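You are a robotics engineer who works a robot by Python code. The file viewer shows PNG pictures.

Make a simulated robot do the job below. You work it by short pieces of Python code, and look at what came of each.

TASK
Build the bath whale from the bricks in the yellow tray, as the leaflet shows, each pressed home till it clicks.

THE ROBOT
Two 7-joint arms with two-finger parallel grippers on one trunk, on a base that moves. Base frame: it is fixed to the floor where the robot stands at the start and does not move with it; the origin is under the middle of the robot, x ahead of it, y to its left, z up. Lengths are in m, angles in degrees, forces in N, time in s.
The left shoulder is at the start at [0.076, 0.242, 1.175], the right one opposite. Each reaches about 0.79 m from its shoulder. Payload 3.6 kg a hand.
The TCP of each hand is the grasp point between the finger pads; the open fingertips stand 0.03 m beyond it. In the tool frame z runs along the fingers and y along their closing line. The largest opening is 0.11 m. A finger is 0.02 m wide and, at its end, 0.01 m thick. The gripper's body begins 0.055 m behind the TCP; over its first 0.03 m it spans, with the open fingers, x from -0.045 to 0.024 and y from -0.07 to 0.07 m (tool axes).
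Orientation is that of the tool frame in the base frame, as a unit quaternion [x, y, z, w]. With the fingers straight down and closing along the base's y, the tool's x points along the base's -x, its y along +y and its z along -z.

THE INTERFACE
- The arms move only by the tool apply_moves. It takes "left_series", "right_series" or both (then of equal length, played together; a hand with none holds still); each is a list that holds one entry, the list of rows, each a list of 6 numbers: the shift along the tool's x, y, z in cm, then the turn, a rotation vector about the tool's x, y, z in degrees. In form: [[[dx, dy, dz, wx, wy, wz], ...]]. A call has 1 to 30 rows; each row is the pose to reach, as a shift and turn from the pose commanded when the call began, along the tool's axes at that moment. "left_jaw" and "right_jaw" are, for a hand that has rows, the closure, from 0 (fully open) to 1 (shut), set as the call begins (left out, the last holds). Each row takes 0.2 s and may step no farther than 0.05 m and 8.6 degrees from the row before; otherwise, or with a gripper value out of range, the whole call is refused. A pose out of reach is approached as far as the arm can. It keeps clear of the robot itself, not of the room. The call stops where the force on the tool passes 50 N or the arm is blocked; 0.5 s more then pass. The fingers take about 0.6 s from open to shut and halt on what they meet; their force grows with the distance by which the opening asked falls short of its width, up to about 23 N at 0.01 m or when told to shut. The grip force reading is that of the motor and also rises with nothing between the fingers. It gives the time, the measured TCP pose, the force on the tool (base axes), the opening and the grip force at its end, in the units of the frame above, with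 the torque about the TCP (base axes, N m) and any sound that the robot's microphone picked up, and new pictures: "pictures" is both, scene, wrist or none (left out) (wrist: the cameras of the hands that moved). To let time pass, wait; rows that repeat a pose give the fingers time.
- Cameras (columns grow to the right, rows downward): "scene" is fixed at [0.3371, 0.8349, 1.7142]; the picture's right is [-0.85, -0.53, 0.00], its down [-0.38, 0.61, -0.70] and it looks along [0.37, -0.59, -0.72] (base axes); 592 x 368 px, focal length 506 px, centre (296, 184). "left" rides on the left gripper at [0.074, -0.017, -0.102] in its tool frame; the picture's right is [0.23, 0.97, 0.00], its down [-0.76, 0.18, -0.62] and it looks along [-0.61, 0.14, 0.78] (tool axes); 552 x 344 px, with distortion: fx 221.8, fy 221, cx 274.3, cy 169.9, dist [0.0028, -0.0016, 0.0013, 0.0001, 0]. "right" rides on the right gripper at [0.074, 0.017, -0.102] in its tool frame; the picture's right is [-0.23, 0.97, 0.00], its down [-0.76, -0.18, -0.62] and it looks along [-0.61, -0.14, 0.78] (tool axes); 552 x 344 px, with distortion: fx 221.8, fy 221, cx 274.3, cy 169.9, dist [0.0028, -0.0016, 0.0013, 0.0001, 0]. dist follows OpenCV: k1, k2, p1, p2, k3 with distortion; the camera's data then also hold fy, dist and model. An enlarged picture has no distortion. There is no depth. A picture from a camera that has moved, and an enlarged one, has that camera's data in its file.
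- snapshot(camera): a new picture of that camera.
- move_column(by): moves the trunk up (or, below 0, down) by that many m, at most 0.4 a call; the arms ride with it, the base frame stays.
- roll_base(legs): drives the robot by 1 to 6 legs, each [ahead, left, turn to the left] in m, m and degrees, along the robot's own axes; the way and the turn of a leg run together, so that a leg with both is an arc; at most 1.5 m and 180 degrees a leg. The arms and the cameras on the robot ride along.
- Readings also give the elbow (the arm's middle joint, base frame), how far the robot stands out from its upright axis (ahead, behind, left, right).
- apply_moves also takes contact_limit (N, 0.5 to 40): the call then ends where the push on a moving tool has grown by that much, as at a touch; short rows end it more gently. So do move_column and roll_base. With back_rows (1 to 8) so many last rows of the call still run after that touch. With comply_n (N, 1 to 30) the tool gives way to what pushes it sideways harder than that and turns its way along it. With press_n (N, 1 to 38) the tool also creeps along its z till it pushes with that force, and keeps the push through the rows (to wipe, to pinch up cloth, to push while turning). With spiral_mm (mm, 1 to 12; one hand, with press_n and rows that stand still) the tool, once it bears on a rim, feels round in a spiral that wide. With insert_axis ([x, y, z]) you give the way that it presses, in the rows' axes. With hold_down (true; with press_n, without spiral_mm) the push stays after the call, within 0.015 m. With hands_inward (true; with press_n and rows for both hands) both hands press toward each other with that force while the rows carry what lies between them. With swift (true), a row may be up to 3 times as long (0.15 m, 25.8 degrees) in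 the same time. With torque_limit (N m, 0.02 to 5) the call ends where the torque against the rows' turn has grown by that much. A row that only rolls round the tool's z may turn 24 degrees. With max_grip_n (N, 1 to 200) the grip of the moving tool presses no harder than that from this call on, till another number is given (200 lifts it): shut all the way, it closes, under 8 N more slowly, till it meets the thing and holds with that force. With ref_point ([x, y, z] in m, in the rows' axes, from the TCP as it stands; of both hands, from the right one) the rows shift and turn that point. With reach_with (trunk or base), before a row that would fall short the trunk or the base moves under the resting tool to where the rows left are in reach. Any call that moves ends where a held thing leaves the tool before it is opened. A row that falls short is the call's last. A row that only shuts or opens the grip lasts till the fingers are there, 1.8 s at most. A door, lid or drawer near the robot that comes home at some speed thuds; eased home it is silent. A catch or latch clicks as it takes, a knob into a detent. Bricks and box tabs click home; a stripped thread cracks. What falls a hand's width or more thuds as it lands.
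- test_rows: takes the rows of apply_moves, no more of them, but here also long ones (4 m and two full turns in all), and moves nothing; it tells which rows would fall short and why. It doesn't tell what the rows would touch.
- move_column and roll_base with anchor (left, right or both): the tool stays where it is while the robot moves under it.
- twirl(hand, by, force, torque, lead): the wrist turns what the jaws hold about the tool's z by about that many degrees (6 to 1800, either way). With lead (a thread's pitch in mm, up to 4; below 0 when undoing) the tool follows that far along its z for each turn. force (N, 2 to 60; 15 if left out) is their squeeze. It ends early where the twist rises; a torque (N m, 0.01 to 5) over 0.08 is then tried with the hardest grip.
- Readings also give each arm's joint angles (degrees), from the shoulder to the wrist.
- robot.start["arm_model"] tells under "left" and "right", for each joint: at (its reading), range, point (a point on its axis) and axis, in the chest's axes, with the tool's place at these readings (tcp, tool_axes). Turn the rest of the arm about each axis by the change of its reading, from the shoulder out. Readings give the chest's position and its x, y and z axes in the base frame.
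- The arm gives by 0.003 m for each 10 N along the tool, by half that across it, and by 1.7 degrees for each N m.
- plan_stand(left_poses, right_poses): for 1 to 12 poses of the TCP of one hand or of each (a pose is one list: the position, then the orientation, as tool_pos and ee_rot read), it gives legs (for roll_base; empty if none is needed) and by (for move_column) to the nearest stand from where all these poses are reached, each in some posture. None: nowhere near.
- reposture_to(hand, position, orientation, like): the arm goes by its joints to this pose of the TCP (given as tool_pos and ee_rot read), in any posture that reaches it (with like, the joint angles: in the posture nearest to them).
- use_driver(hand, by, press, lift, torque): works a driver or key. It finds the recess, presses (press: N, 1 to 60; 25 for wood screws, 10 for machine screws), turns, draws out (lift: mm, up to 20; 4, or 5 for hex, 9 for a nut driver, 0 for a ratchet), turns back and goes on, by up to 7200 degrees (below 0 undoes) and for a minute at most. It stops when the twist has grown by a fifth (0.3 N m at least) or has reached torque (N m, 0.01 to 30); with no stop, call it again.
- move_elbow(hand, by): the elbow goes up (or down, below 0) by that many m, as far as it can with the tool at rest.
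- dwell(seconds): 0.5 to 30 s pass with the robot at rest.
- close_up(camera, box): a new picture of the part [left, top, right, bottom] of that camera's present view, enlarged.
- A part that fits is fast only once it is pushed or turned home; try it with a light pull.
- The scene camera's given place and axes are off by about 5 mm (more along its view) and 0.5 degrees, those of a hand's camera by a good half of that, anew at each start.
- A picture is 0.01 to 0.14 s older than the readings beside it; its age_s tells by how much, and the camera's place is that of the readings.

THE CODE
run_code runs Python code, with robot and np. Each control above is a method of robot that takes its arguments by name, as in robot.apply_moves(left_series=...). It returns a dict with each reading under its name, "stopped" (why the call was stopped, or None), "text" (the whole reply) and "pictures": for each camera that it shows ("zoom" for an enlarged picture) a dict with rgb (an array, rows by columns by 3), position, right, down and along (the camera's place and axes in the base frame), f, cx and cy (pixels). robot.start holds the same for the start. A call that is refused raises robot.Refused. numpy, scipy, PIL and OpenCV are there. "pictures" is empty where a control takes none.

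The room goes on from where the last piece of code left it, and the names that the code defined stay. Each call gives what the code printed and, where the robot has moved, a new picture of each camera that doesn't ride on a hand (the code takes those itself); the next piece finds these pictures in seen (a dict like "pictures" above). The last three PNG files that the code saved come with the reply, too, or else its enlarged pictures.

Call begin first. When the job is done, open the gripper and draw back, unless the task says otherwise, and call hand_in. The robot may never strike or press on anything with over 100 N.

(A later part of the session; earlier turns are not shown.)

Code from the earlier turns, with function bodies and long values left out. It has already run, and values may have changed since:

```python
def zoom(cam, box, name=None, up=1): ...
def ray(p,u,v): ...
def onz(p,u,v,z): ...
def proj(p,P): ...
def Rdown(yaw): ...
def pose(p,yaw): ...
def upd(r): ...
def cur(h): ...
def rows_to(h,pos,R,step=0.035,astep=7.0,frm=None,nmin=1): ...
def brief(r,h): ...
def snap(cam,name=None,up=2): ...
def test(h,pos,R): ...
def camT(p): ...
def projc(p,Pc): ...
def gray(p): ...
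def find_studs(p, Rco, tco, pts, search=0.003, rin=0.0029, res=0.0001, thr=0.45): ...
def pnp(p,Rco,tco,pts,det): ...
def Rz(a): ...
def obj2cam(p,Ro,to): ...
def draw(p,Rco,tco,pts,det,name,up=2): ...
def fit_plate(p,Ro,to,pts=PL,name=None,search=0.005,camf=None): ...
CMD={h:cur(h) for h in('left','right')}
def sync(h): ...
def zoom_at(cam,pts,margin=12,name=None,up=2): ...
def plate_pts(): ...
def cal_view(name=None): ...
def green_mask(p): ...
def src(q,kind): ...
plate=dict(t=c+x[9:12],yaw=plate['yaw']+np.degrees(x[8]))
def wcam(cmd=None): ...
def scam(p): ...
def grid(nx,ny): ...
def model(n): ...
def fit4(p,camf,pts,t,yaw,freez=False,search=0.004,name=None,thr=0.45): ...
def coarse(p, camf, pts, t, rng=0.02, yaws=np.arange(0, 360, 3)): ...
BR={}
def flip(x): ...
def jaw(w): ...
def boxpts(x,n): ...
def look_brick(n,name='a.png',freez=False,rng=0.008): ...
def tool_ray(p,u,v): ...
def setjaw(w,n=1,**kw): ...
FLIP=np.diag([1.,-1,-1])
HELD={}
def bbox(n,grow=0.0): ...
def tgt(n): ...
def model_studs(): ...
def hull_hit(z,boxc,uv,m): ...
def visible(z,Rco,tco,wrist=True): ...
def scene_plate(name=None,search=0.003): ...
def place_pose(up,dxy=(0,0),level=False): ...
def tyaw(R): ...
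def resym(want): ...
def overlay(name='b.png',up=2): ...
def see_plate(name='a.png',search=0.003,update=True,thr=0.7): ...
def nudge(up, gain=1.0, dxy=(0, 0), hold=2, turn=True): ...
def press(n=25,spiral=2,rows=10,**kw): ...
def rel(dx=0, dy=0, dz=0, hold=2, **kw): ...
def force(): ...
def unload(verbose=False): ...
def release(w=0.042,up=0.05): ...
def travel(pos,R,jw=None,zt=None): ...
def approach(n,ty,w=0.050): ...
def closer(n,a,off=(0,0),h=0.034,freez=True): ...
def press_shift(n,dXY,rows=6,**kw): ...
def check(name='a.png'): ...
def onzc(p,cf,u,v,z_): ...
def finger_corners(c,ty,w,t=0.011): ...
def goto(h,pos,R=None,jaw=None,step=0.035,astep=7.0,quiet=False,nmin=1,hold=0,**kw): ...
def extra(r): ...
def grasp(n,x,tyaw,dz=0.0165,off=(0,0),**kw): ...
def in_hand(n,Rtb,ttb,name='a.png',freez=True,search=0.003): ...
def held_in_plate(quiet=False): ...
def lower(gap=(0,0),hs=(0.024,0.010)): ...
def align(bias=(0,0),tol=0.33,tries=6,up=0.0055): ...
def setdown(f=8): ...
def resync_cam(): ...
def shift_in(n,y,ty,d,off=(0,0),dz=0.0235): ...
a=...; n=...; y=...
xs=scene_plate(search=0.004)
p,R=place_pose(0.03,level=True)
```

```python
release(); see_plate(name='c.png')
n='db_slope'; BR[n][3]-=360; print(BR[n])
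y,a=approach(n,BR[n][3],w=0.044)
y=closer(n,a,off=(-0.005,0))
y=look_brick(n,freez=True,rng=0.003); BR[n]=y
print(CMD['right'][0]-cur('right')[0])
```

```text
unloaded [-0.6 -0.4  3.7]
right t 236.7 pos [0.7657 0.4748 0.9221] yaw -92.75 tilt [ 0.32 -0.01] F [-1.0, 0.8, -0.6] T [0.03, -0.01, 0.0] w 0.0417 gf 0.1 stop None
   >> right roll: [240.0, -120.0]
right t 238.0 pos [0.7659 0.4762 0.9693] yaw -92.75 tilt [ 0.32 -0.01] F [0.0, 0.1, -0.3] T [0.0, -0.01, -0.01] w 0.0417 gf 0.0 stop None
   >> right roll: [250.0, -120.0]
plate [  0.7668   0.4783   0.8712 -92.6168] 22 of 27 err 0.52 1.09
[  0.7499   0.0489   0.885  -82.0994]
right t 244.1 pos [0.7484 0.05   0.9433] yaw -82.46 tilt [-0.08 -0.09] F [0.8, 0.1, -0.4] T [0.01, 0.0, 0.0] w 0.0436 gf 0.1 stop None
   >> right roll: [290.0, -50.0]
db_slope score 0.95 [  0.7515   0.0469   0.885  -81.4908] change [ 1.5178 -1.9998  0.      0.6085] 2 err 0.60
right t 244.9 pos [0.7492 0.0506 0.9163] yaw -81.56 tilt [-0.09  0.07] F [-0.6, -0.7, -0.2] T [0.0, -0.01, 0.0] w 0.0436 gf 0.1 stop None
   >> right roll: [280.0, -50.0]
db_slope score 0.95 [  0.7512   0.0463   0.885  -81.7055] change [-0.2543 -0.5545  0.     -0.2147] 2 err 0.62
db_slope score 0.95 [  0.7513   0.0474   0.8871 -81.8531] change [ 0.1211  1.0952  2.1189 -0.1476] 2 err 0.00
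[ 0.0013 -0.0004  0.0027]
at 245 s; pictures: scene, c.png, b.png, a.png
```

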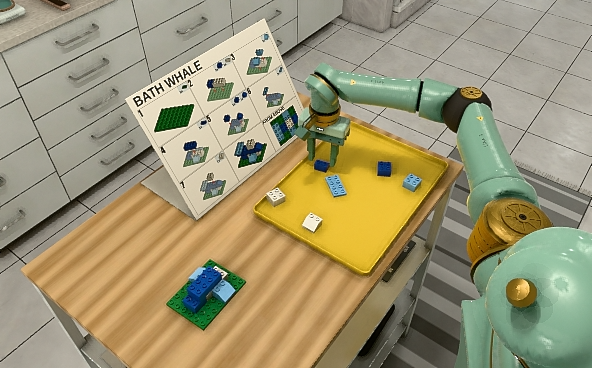

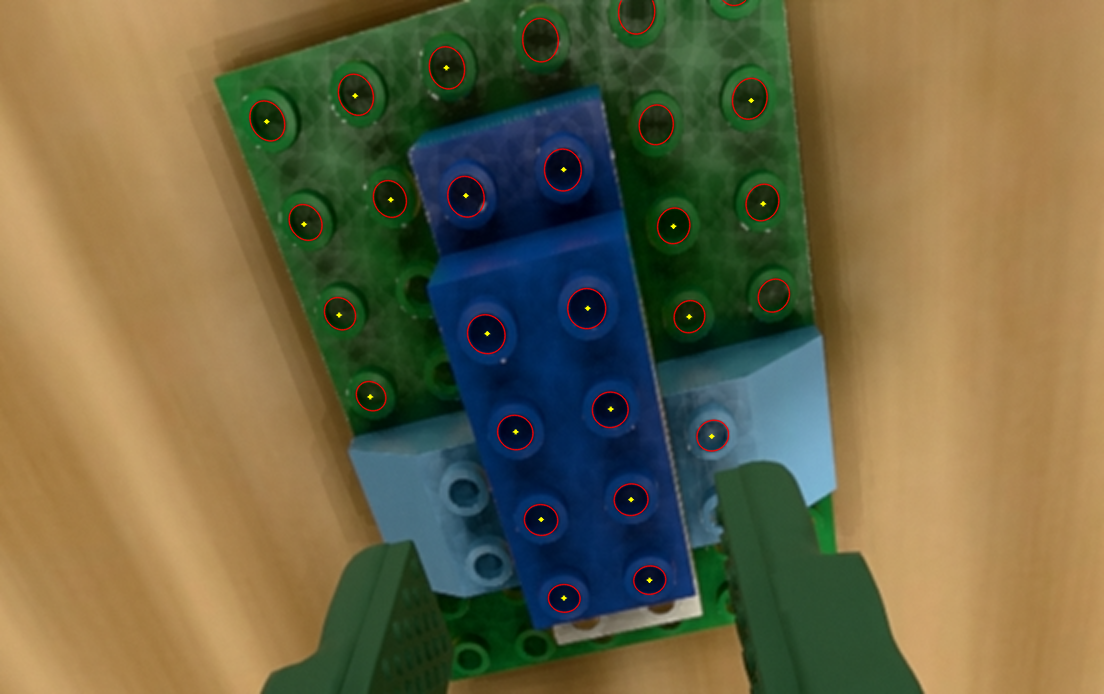

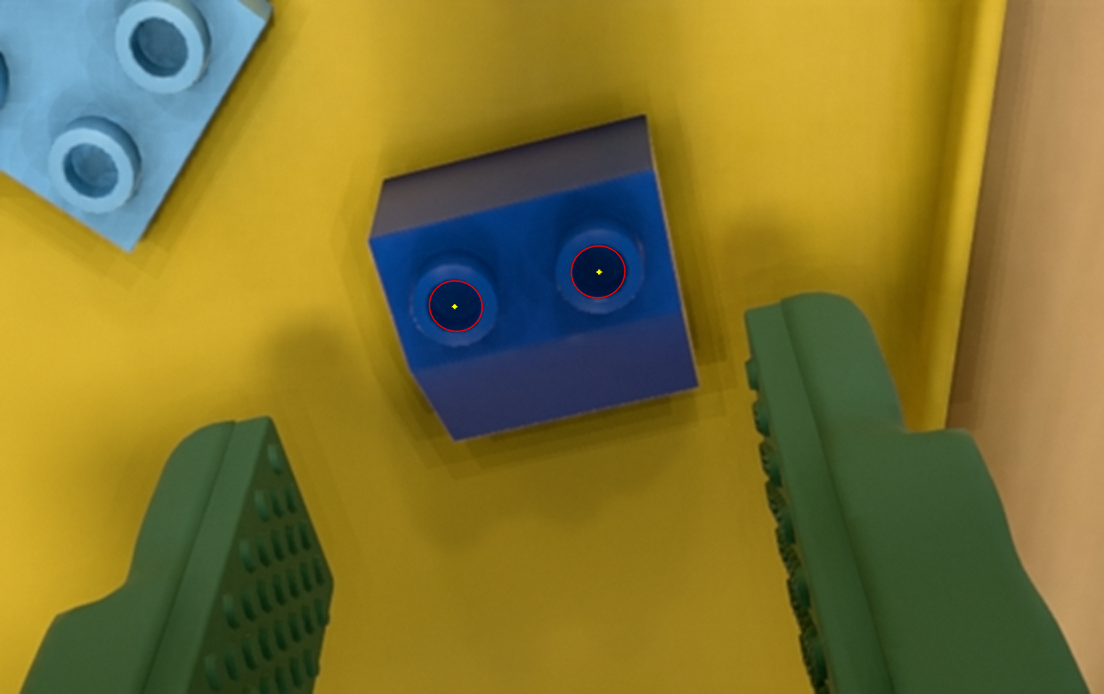

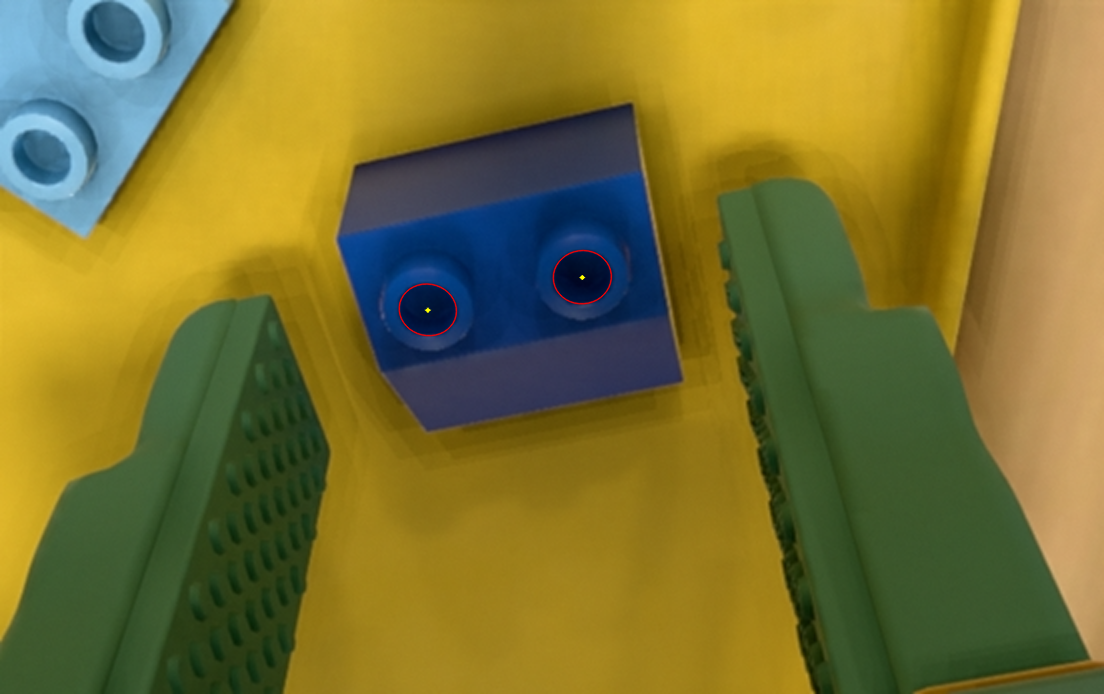

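```python
grasp(n,y,y[3]+a,off=(-0.0045,0),dz=0.013)
in_hand(n,HELD['R'],HELD['t'],name=None)
goto('right',CMD['right'][0]+[0,0,0.04],step=0.012,hold=1,quiet=True)
in_hand(n,HELD['R'],HELD['t'],name=None)
xs=scene_plate(search=0.004)
plate.update(t=np.array([xs[0]+0.001,xs[1],0.870]),yaw=xs[3])
p,R=place_pose(0.035,dxy=(0.003,0),level=True); print(p,tyaw(R))
travel(p,R)
keep=(HELD['R'].copy(),HELD['t'].copy())
in_hand(n,HELD['R'],HELD['t'],name=None)
see_plate(search=0.005); held_in_plate(); overlay()
```

```text
right t 246.5 pos [0.7489 0.0516 0.8978] yaw -81.97 tilt [ 0.25 -0.06] F [0.1, 0.2, 0.4] T [-0.03, 0.0, -0.05] w 0.0436 gf 0.1 stop None
   >> right roll: [280.0, -60.0]
right t 247.0 pos [0.7485 0.0514 0.8976] yaw -82.13 tilt [0.24 0.1 ] F [0.3, 0.6, 0.9] T [0.03, 0.02, 0.0] w 0.0311 gf 22.6 stop None
   >> right roll: [280.0, -60.0]
in hand db_slope [-2.9083  0.2785 12.1316] yaw 180.25 2 err 0.00
in hand db_slope [-2.991   0.3151 12.191 ] yaw -179.66 2 err 0.00
scene plate [  0.7654   0.479    0.8712 -92.6313] 29 of 29 err 0.24
[0.7639 0.431  0.9556] -92.97564846535569
right t 253.9 pos [0.7648 0.4301 0.953 ] yaw -92.59 tilt [ 0.08 -0.24] F [-0.4, 0.6, -0.1] T [0.03, 0.0, -0.01] w 0.0311 gf 23.3 stop None
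   >> right roll: [250.0, -120.0]
in hand db_slope [-2.8817  0.2625 12.1472] yaw -179.84 2 err 0.00
plate [  0.7658   0.4791   0.8716 -92.8576] 13 of 30 err 0.37 1.10
   held vs target (mm) [ 3.0282  0.7831 33.4149] turn 0.04 F [-0.4, 0.6, -0.1]
at 254 s; pictures: scene, a.png, b.png
```

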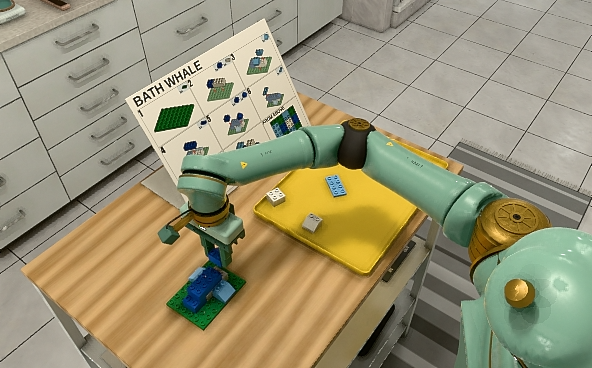

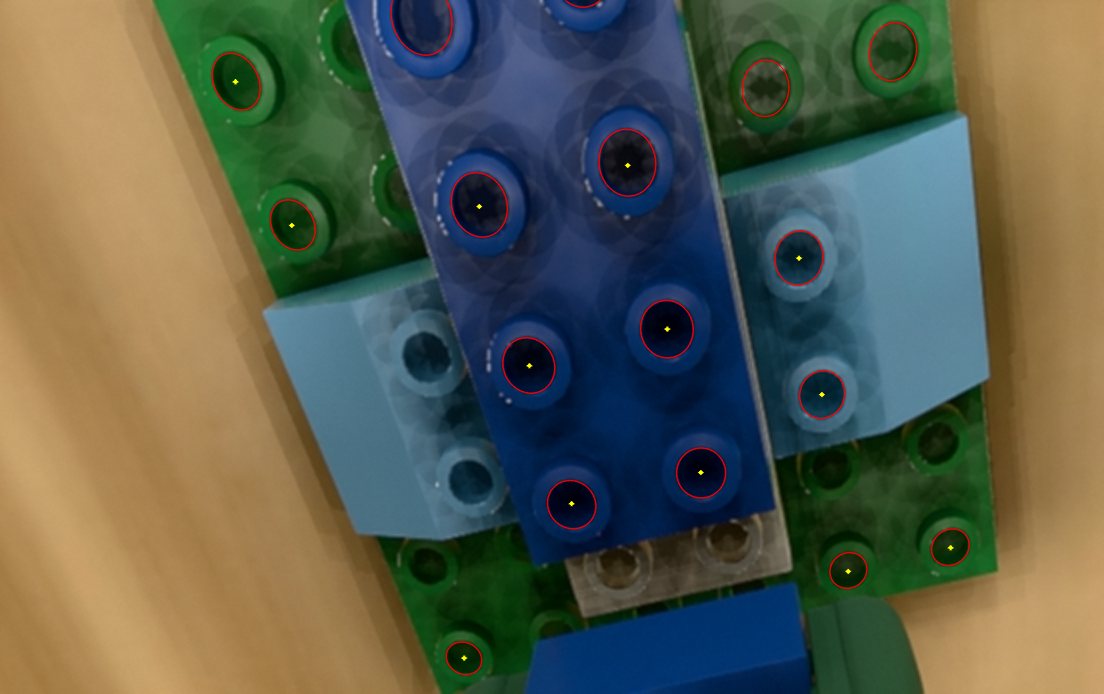

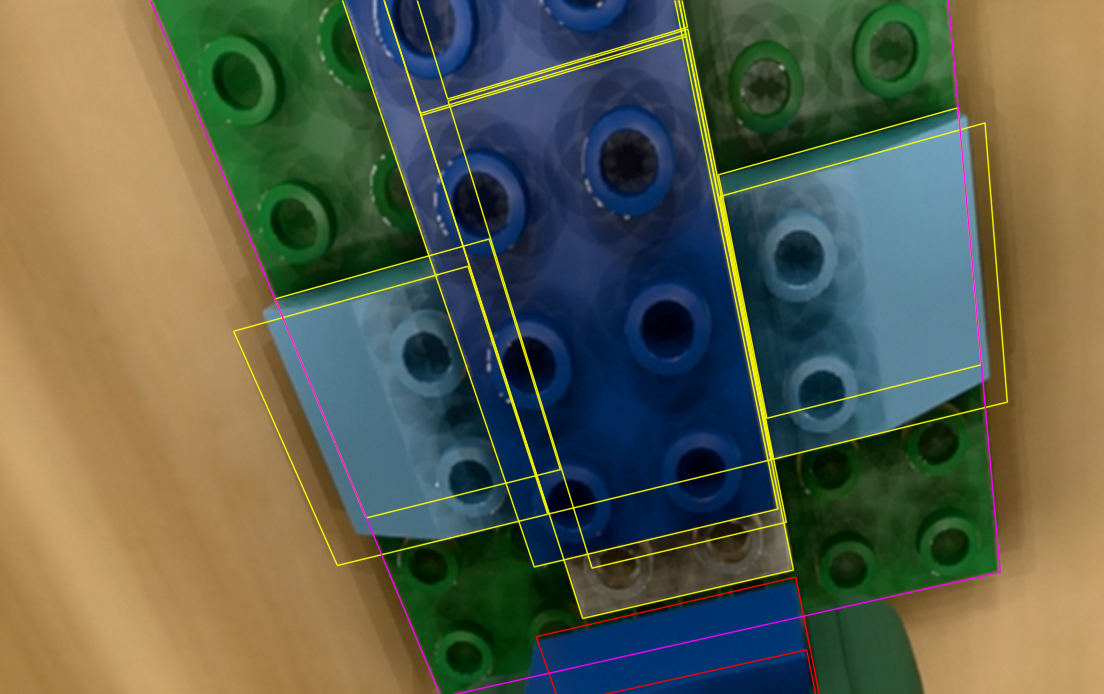

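```python
HELD['t']=np.array([-0.00298,0.00026,0.01225]); HELD['R']=FLIP@Rz(180.15)
lower((0.0025,0))
align((-0.0001,0))
e,a_=setdown(6)
```

```text
plate [  0.7671   0.4778   0.8709 -92.8189] 12 of 28 err 0.46 1.93
   held vs target (mm) [ 1.2336 -1.373  24.7255] turn -0.04 F [0.4, -0.1, -0.2]
plate [  0.7669   0.4776   0.8706 -92.7817] 11 of 27 err 0.44 1.89
   held vs target (mm) [ 2.311   0.1017 10.2686] turn -0.04 F [0.0, 0.1, -0.5]
plate [  0.7663   0.4777   0.8716 -92.7016] 9 of 25 err 0.49 0.75
   held vs target (mm) [0.1632 0.524  4.4947] turn -0.08 F [0.8, 0.5, -0.3]
plate [  0.7664   0.4783   0.872  -92.6526] 10 of 25 err 0.47 1.67
   held vs target (mm) [0.5409 0.0251 5.1806] turn -0.05 F [0.7, 0.0, 1.0]
plate [  0.7661   0.4782   0.8714 -92.5285] 9 of 25 err 0.55 0.73
   held vs target (mm) [-0.1019  0.1714  6.0979] turn -0.12 F [0.0, 0.6, 0.3]
right t 259.1 pos [0.764  0.4335 0.9187] yaw -92.76 tilt [ 0.16 -0.17] F [0.6, -0.3, 4.4] T [0.0, -0.05, 0.01] w 0.0311 gf 22.9 stop None
   >> right roll: [250.0, -120.0]
plate [  0.7663   0.4788   0.8682 -92.3424] 10 of 25 err 0.46 1.55
   held vs target (mm) [ 0.3373 -0.1665 -0.1931] turn -0.31 F [0.6, -0.3, 4.4]
at 259 s; pictures: scene, a.png
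```

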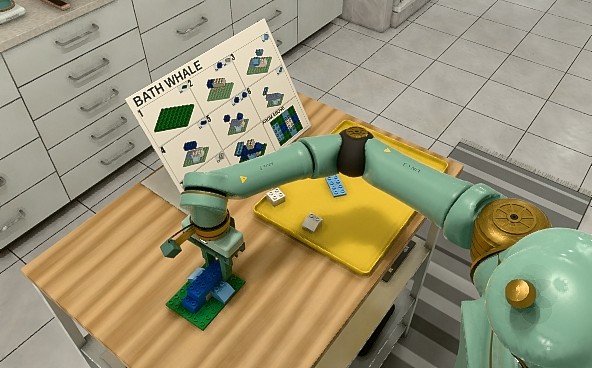

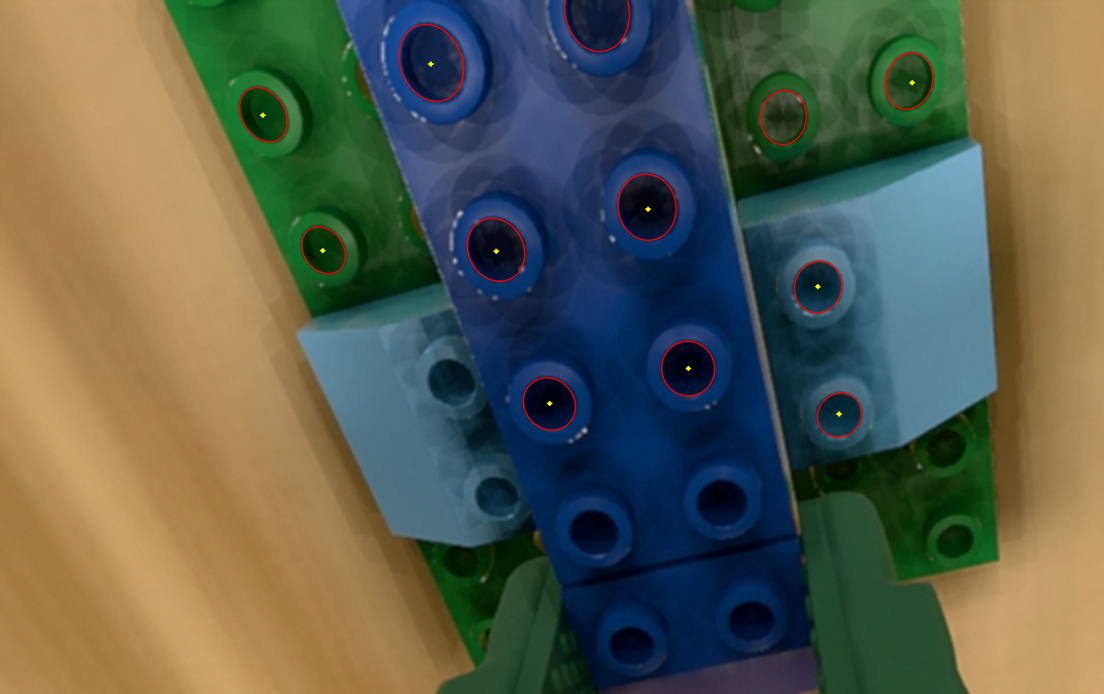

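```python
r=press(14,0,rows=7); check()
```

```text
right t 260.7 pos [0.7638 0.4333 0.9183] yaw -92.75 tilt [ 0.16 -0.  ] F [2.6, -1.3, 12.8] T [-0.05, 0.05, 0.02] w 0.0311 gf 23.1 stop None
   >> right roll: [250.0, -120.0] | heard: click
in hand db_slope [-2.8552  0.2692 12.1402] yaw -179.87 2 err 0.00
plate [  0.7661   0.4786   0.8687 -92.32  ] 10 of 25 err 0.46 1.66
   held vs target (mm) [ 0.2056 -0.1925 -0.9055] turn -0.35 F [2.6, -1.3, 12.8]
at 261 s; pictures: scene, a.png
```

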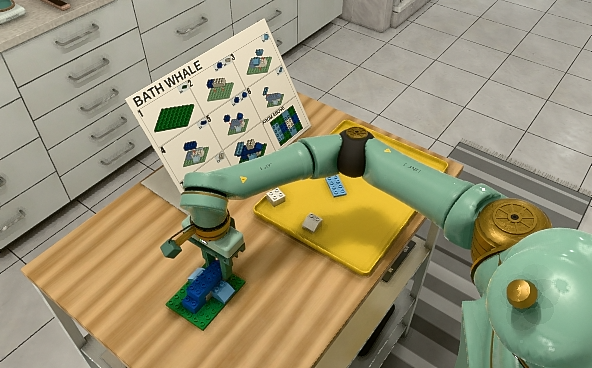

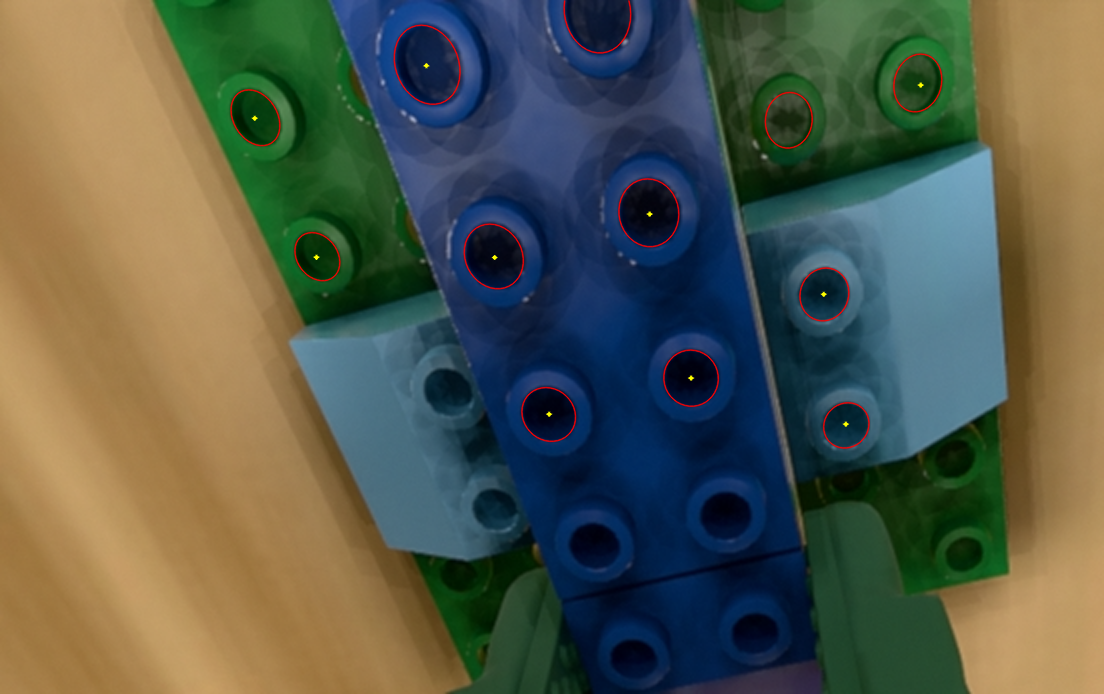

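```python
release(); see_plate(name='c.png')
n='db22b'; BR[n][2]=0.886; print(BR[n])
y,a=approach(n,BR[n][3]-90,w=0.046)
y=closer(n,a,off=(0,-0.0045))
print(CMD['right'][0]-cur('right')[0])
```

```text
unloaded [0.5 1.1 2.2]
right t 263.4 pos [0.7641 0.4351 0.9172] yaw -92.76 tilt [ 0.24 -0.09] F [0.1, -0.6, -0.2] T [-0.01, -0.01, 0.01] w 0.0417 gf 0.0 stop None
   >> right roll: [250.0, -120.0]
right t 265.1 pos [0.7656 0.4331 0.9673] yaw -92.76 tilt [ 0.24 -0.09] F [-0.1, -0.4, -0.1] T [0.03, 0.0, 0.0] w 0.0417 gf 0.1 stop None
   >> right roll: [250.0, -120.0]
plate [  0.7652   0.4798   0.8709 -92.3873] 16 of 33 err 0.43 1.38
[ 0.6147 -0.0144  0.886  25.4329]
right t 271.4 pos [ 0.6126 -0.014   0.9442] yaw -64.68 tilt [ 0.1  -0.06] F [-0.9, 1.3, 0.1] T [0.03, 0.03, -0.02] w 0.0458 gf 0.1 stop None
   >> right roll: [340.0, -30.0]
db22b score 0.95 [ 0.6166 -0.0159  0.886  25.431 ] change [ 1.915  -1.5192  0.     -0.0019] 4 err 0.36
right t 272.2 pos [ 0.6171 -0.0214  0.9175] yaw -64.68 tilt [ 0.1  -0.06] F [1.4, -0.8, 0.5] T [0.02, -0.03, 0.03] w 0.0458 gf 0.0 stop None
   >> right roll: [330.0, -30.0]
db22b score 0.95 [ 0.616  -0.0157  0.8869 25.4154] change [-0.5477  0.2485  0.9259 -0.0156] 4 err 0.27
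[ 0.0016 -0.0003  0.0025]
at 272 s; pictures: scene, c.png, b.png, a.png
```

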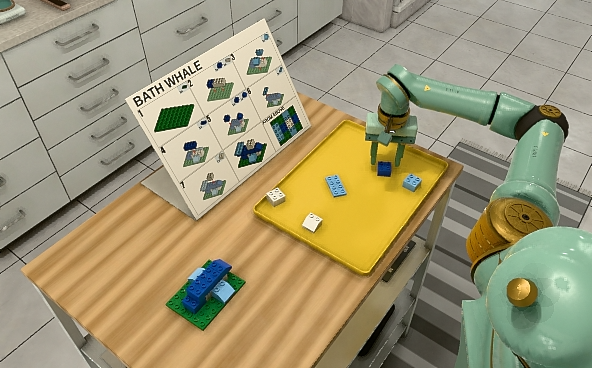

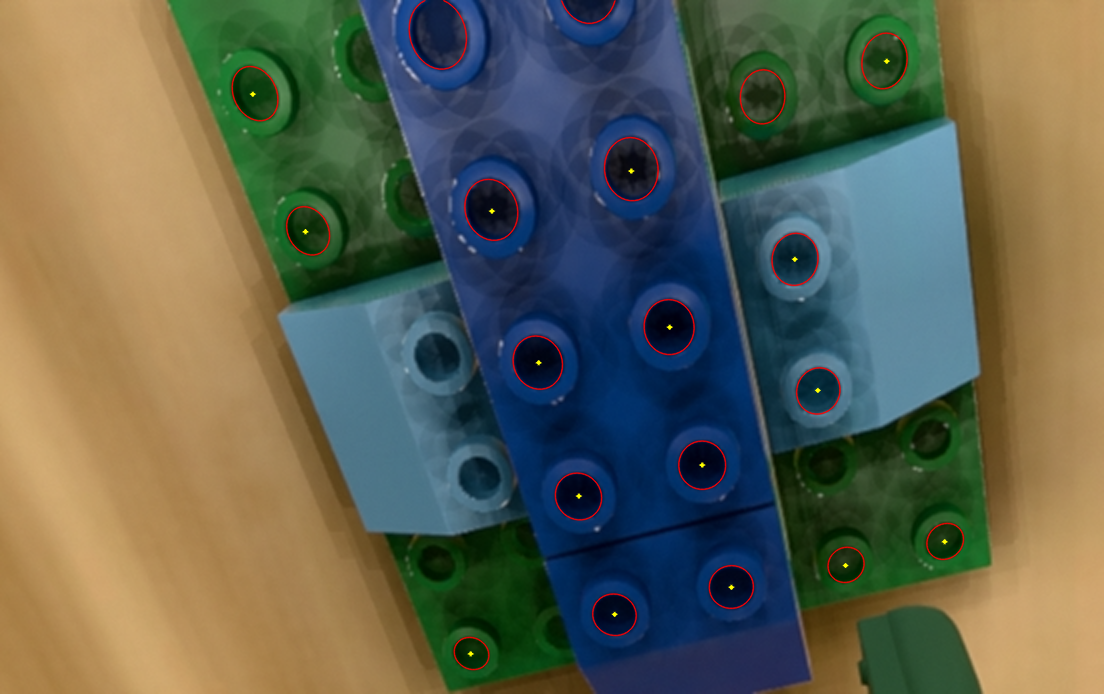

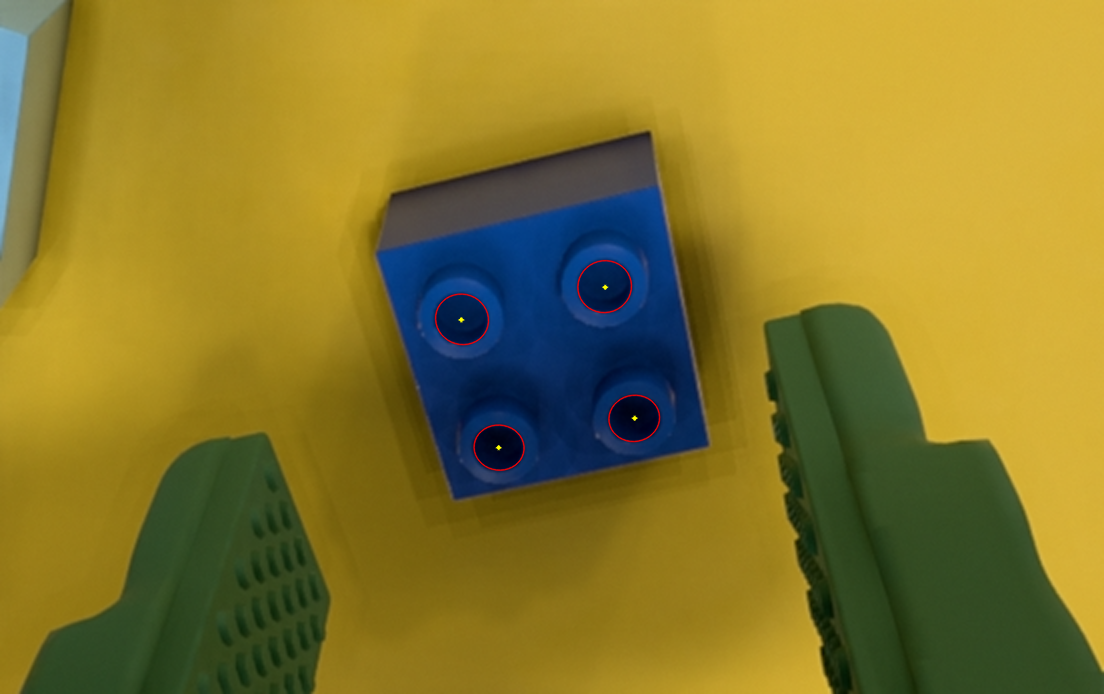

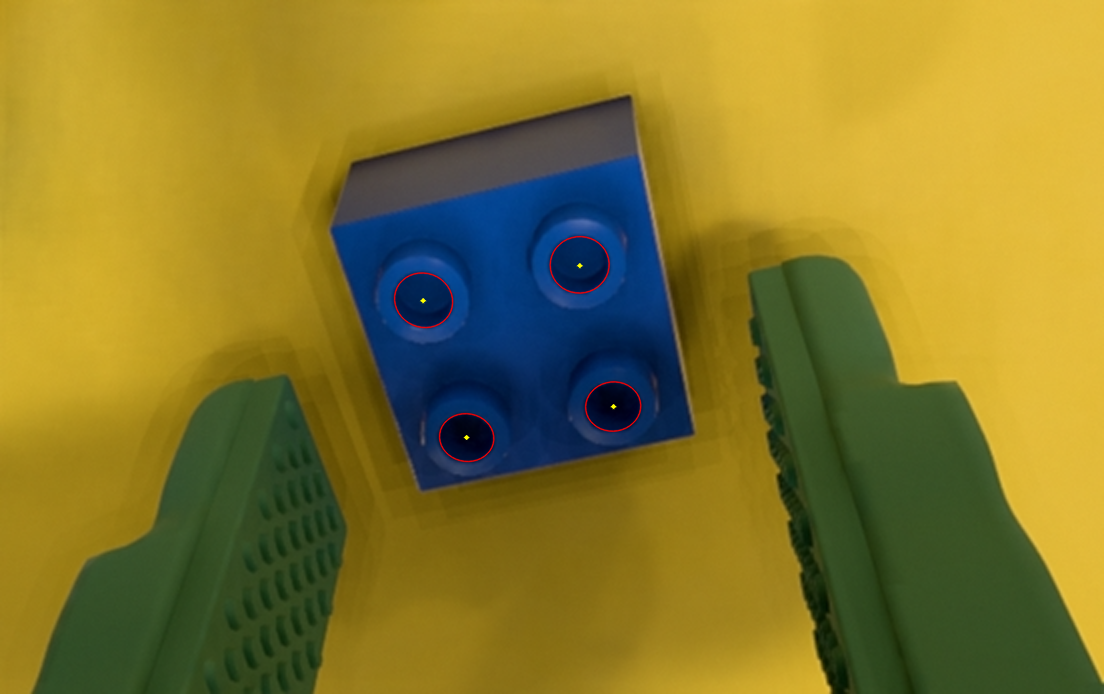

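```python
grasp(n,y,y[3]+a,off=(0,-0.0035),dz=0.013)
in_hand(n,HELD['R'],HELD['t'],name=None)
goto('right',CMD['right'][0]+[0,0,0.04],step=0.012,hold=1,quiet=True)
in_hand(n,HELD['R'],HELD['t'],name=None)
xs=scene_plate(search=0.004)
plate.update(t=np.array([xs[0]+0.001,xs[1],0.871]),yaw=xs[3])
resym(-93)
p,R=place_pose(0.035,dxy=(-0.003,0),level=True); print(p,tyaw(R))
travel(p,R)
keep=(HELD['R'].copy(),HELD['t'].copy())
in_hand(n,HELD['R'],HELD['t'],name=None)
see_plate(search=0.005); held_in_plate(); overlay()
```

```text
right t 273.8 pos [ 0.6177 -0.02    0.898 ] yaw -64.68 tilt [ 0.04 -0.16] F [0.2, 0.3, -0.9] T [0.03, 0.0, 0.01] w 0.0458 gf 0.0 stop None
   >> right roll: [330.0, -40.0]
right t 275.0 pos [ 0.618  -0.0201  0.8981] yaw -64.68 tilt [ 0.04 -0.16] F [0.0, -0.3, -1.0] T [-0.01, -0.01, 0.01] w 0.0312 gf 23.0 stop None
   >> right roll: [330.0, -40.0]
in hand db22b [ 5.4023  0.1755 13.6354] yaw -90.13 4 err 0.47
   6dof [ 5.6592  0.2409 13.1764] [-89.9721  -0.8335   0.6819] err 0.14
in hand db22b [ 5.4204  0.1977 13.593 ] yaw -90.09 4 err 0.52
   6dof [ 5.6939  0.2711 13.1129] [-89.9803  -0.752    0.842 ] err 0.06
scene plate [  0.7661   0.4801   0.8709 -92.4525] 30 of 30 err 0.22
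resym (np.float64(0.6394559877136317), 270)
[0.7688 0.5257 0.958 ] -92.36054401228635
right t 283.6 pos [0.7707 0.5239 0.9578] yaw -92.43 tilt [ 0.16 -0.17] F [0.6, 0.8, 0.2] T [0.0, 0.0, -0.02] w 0.0312 gf 22.6 stop None
   >> right roll: [240.0, -120.0]
in hand db22b [ 5.7249  0.1673 13.4082] yaw 179.94 4 err 0.17
   6dof [ 5.7188  0.1638 13.4195] [-179.975    -0.125     0.3346] err 0.07
plate [  0.7655   0.4795   0.8695 -92.5068] 9 of 12 err 0.34 0.49
   held vs target (mm) [-4.0298  1.4321 36.7243] turn 0.08 F [0.6, 0.8, 0.2]
at 284 s; pictures: scene, a.png, b.png
```

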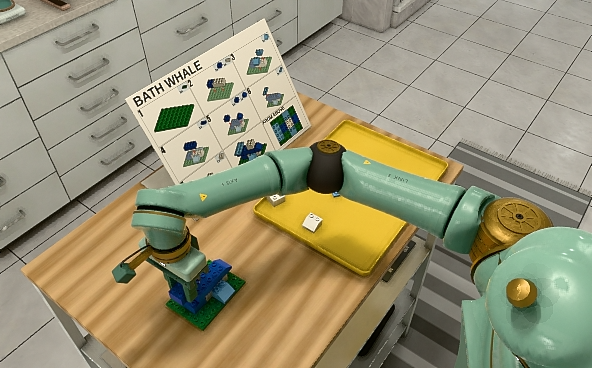

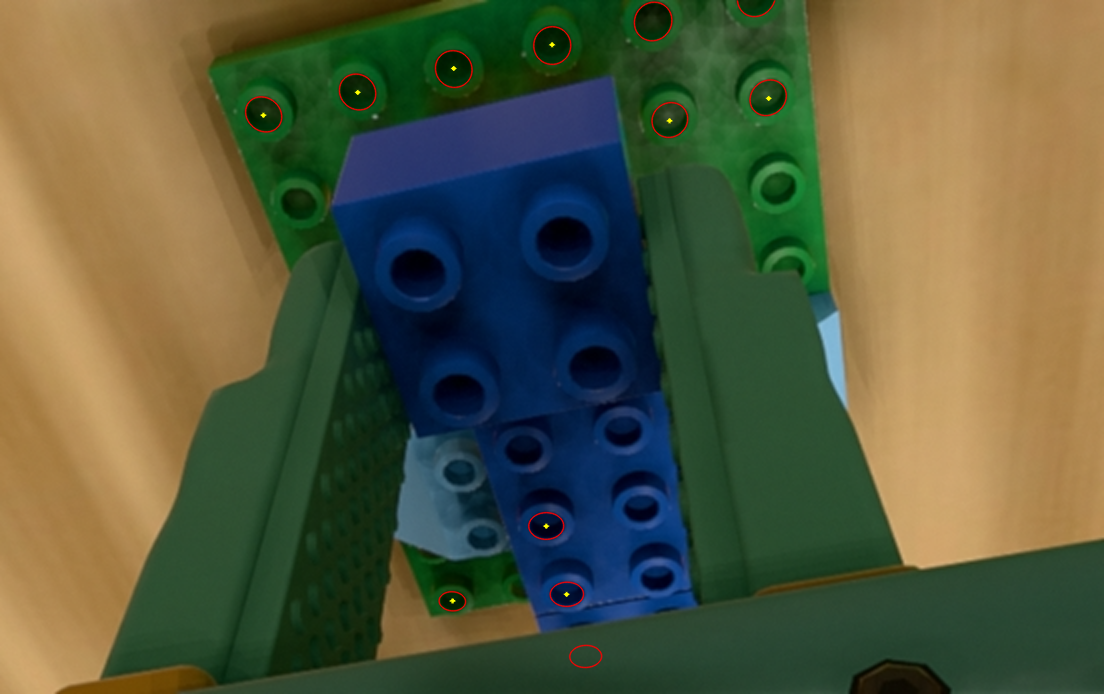

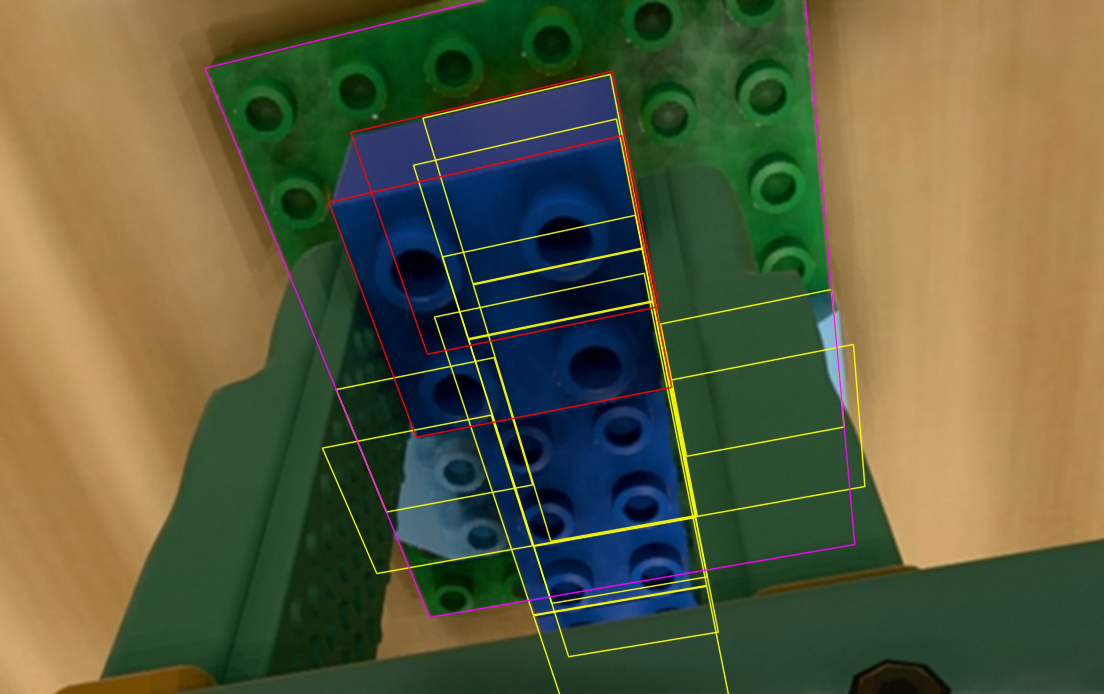

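```python
HELD['t']=np.array([0.0056,0.00019,0.0134]); HELD['R']=FLIP@Rz(179.97)
lower((-0.0025,0))
align((0.0002,0))
e,a_=setdown(6)
```

```text
plate [  0.7656   0.4799   0.8696 -92.631 ] 6 of 10 err 0.22 0.33
   held vs target (mm) [-2.0444 -0.1367 23.8949] turn 0.12 F [0.9, 0.5, 0.3]
plate [  0.767    0.4799   0.8696 -92.6478] 4 of 9 err 0.22 0.25
   held vs target (mm) [-2.4887 -1.4729  9.9722] turn 0.02 F [0.4, -0.6, 0.2]
plate [  0.767    0.4802   0.8696 -92.6604] 4 of 9 err 0.28 0.30
   held vs target (mm) [ 0.2472 -0.1072  5.5403] turn 0.01 F [0.4, 0.2, 0.4]
right t 287.7 pos [0.7683 0.5217 0.9244] yaw -92.43 tilt [ 0.16 -0.  ] F [-1.8, -1.1, 5.1] T [-0.08, 0.07, -0.01] w 0.0312 gf 22.8 stop None
   >> right roll: [240.0, -120.0]
plate [  0.7669   0.4789   0.8688 -92.651 ] 6 of 11 err 0.25 0.38
   held vs target (mm) [-0.4009 -0.393   3.8377] turn 0.00 F [-1.8, -1.1, 5.1]
at 288 s; pictures: scene, a.png
```

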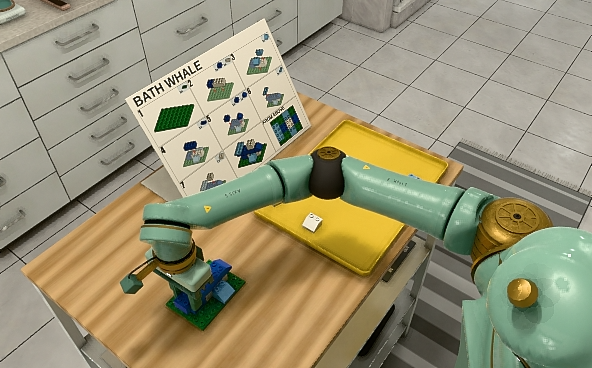

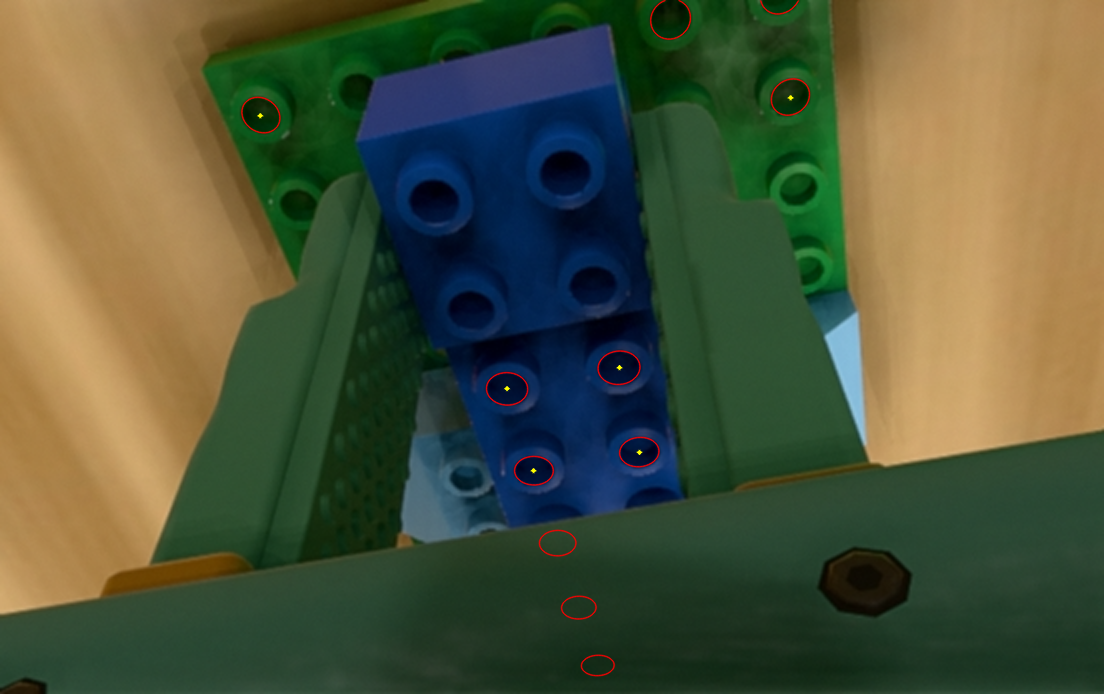

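```python
def relift():
    unload(); rel(dz=0.003); see_plate(name=None); held_in_plate()
relift()
align((0.0003,0.0003),up=0.005,tol=0.3)
e,a_=setdown(6)
```

```text
unloaded [-0.8 -0.5  2.6]
plate [  0.7668   0.479    0.8701 -92.1096] 4 of 9 err 0.18 0.22
   held vs target (mm) [-0.3601  0.2343  5.5054] turn -0.54 F [-0.7, 0.5, -0.3]
plate [  0.7668   0.4791   0.8702 -92.2958] 4 of 10 err 0.25 0.27
   held vs target (mm) [0.3609 0.2215 4.9296] turn 0.19 F [1.2, 0.2, -0.1]
right t 292.0 pos [0.7688 0.5224 0.9212] yaw -92.11 tilt [ 0.08 -0.08] F [-0.7, -1.5, 4.6] T [-0.07, -0.02, -0.03] w 0.0312 gf 22.9 stop None
   >> right roll: [240.0, -120.0]
plate [  0.7674   0.4803   0.8685 -92.1491] 5 of 11 err 0.17 0.26
   held vs target (mm) [0.2796 0.03   0.8982] turn 0.04 F [-0.7, -1.5, 4.6]
at 292 s; pictures: scene, a.png
```

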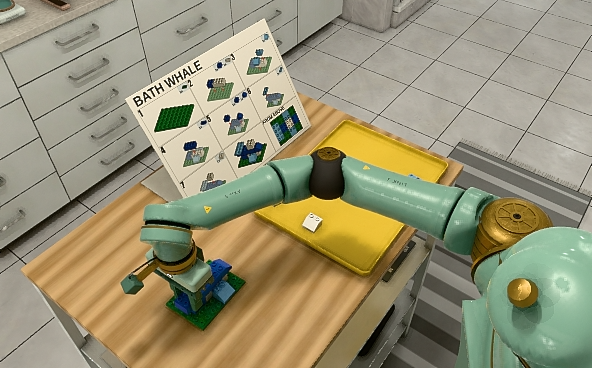

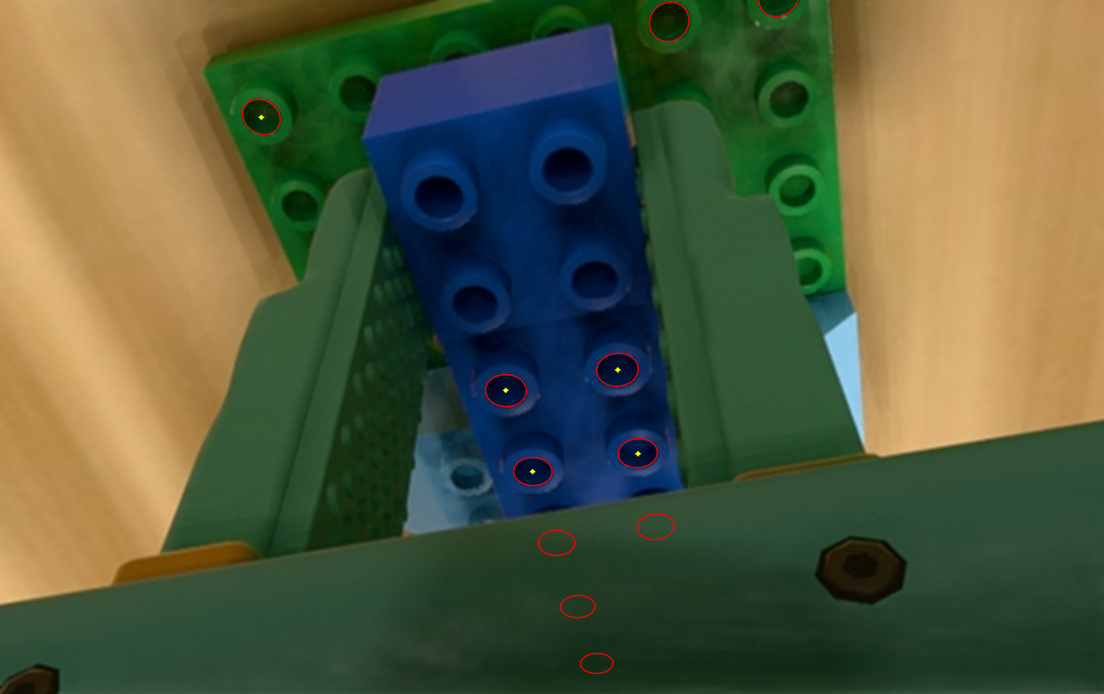

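```python
r=press(14,0,rows=7); check()
```

```text
right t 293.6 pos [0.7687 0.5211 0.9192] yaw -92.11 tilt [ 0.08 -0.08] F [1.7, -1.1, 14.3] T [-0.13, 0.14, 0.0] w 0.0312 gf 23.2 stop None
   >> right roll: [240.0, -120.0] | heard: click
in hand db22b [ 5.7651  0.212  13.3169] yaw 179.97 4 err 0.20
   6dof [ 5.7271  0.1994 13.386 ] [-179.9366   -0.2458    0.3291] err 0.09
plate [  0.7673   0.4791   0.8678 -92.2303] 6 of 12 err 0.23 0.42
   held vs target (mm) [ 0.1691 -0.0662 -0.2803] turn 0.12 F [1.7, -1.1, 14.3]
at 294 s; pictures: scene, a.png
```

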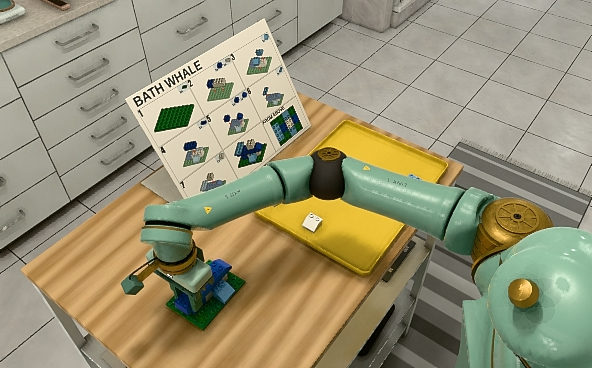

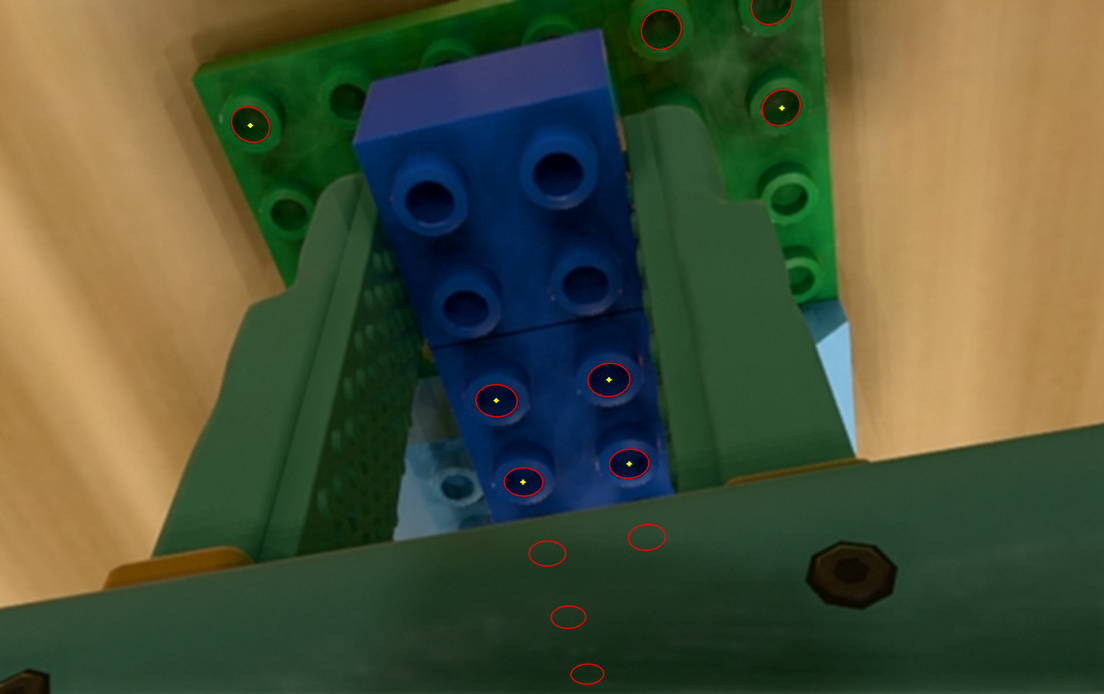

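```python
release(); see_plate(name='c.png')
n='lb_plate'; BR[n][2]=0.8735; print(BR[n])
y,a=approach(n,BR[n][3]-270,w=0.078)
# tool -x in the brick's frame
offv=(Rz(y[3]).T@Rdown(y[3]+a).apply([-1,0,0]))[:2]*0.005; print(offv)
y=closer(n,a,off=offv,h=0.04)
print(CMD['right'][0]-cur('right')[0])
```

```text
unloaded [-1.3  0.1  2.9]
right t 297.2 pos [0.7685 0.5206 0.9185] yaw -92.11 tilt [ 0.16 -0.  ] F [-0.9, -0.6, -0.8] T [-0.01, 0.03, 0.01] w 0.0419 gf 0.0 stop None
   >> right roll: [240.0, -120.0]
right t 298.7 pos [0.7673 0.5231 0.9692] yaw -92.11 tilt [ 0.08 -0.08] F [0.0, 0.1, 0.6] T [0.02, -0.02, 0.0] w 0.0419 gf 0.1 stop None
   >> right roll: [250.0, -120.0]
plate [  0.7676   0.4784   0.8674 -92.202 ] 17 of 21 err 0.17 0.69
[  0.6901   0.0906   0.8735 137.532 ]
right t 304.9 pos [0.688  0.0914 0.9339] yaw -132.61 tilt [ 0.05 -0.1 ] F [0.3, 0.1, 0.8] T [-0.01, 0.0, -0.01] w 0.0778 gf 0.1 stop None
   >> right roll: [230.0, -120.0]
lb_plate score 0.95 [  0.6926   0.0909   0.8735 137.6259] change [2.4466 0.3673 0.     0.0939] 8 err 0.74
[-0.     0.005]
right t 305.8 pos [0.6867 0.0873 0.913 ] yaw -132.61 tilt [ 0.05 -0.1 ] F [-0.3, 0.2, -0.3] T [0.02, 0.03, 0.01] w 0.0778 gf 0.1 stop None
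   >> right roll: [230.0, -120.0]
lb_plate score 0.94 [  0.6911   0.0906   0.8725 137.6997] change [-1.4551 -0.3462 -0.9701  0.0738] 8 err 0.52
[ 0.0011 -0.0009  0.0005]
at 306 s; pictures: scene, c.png, b.png, a.png
```

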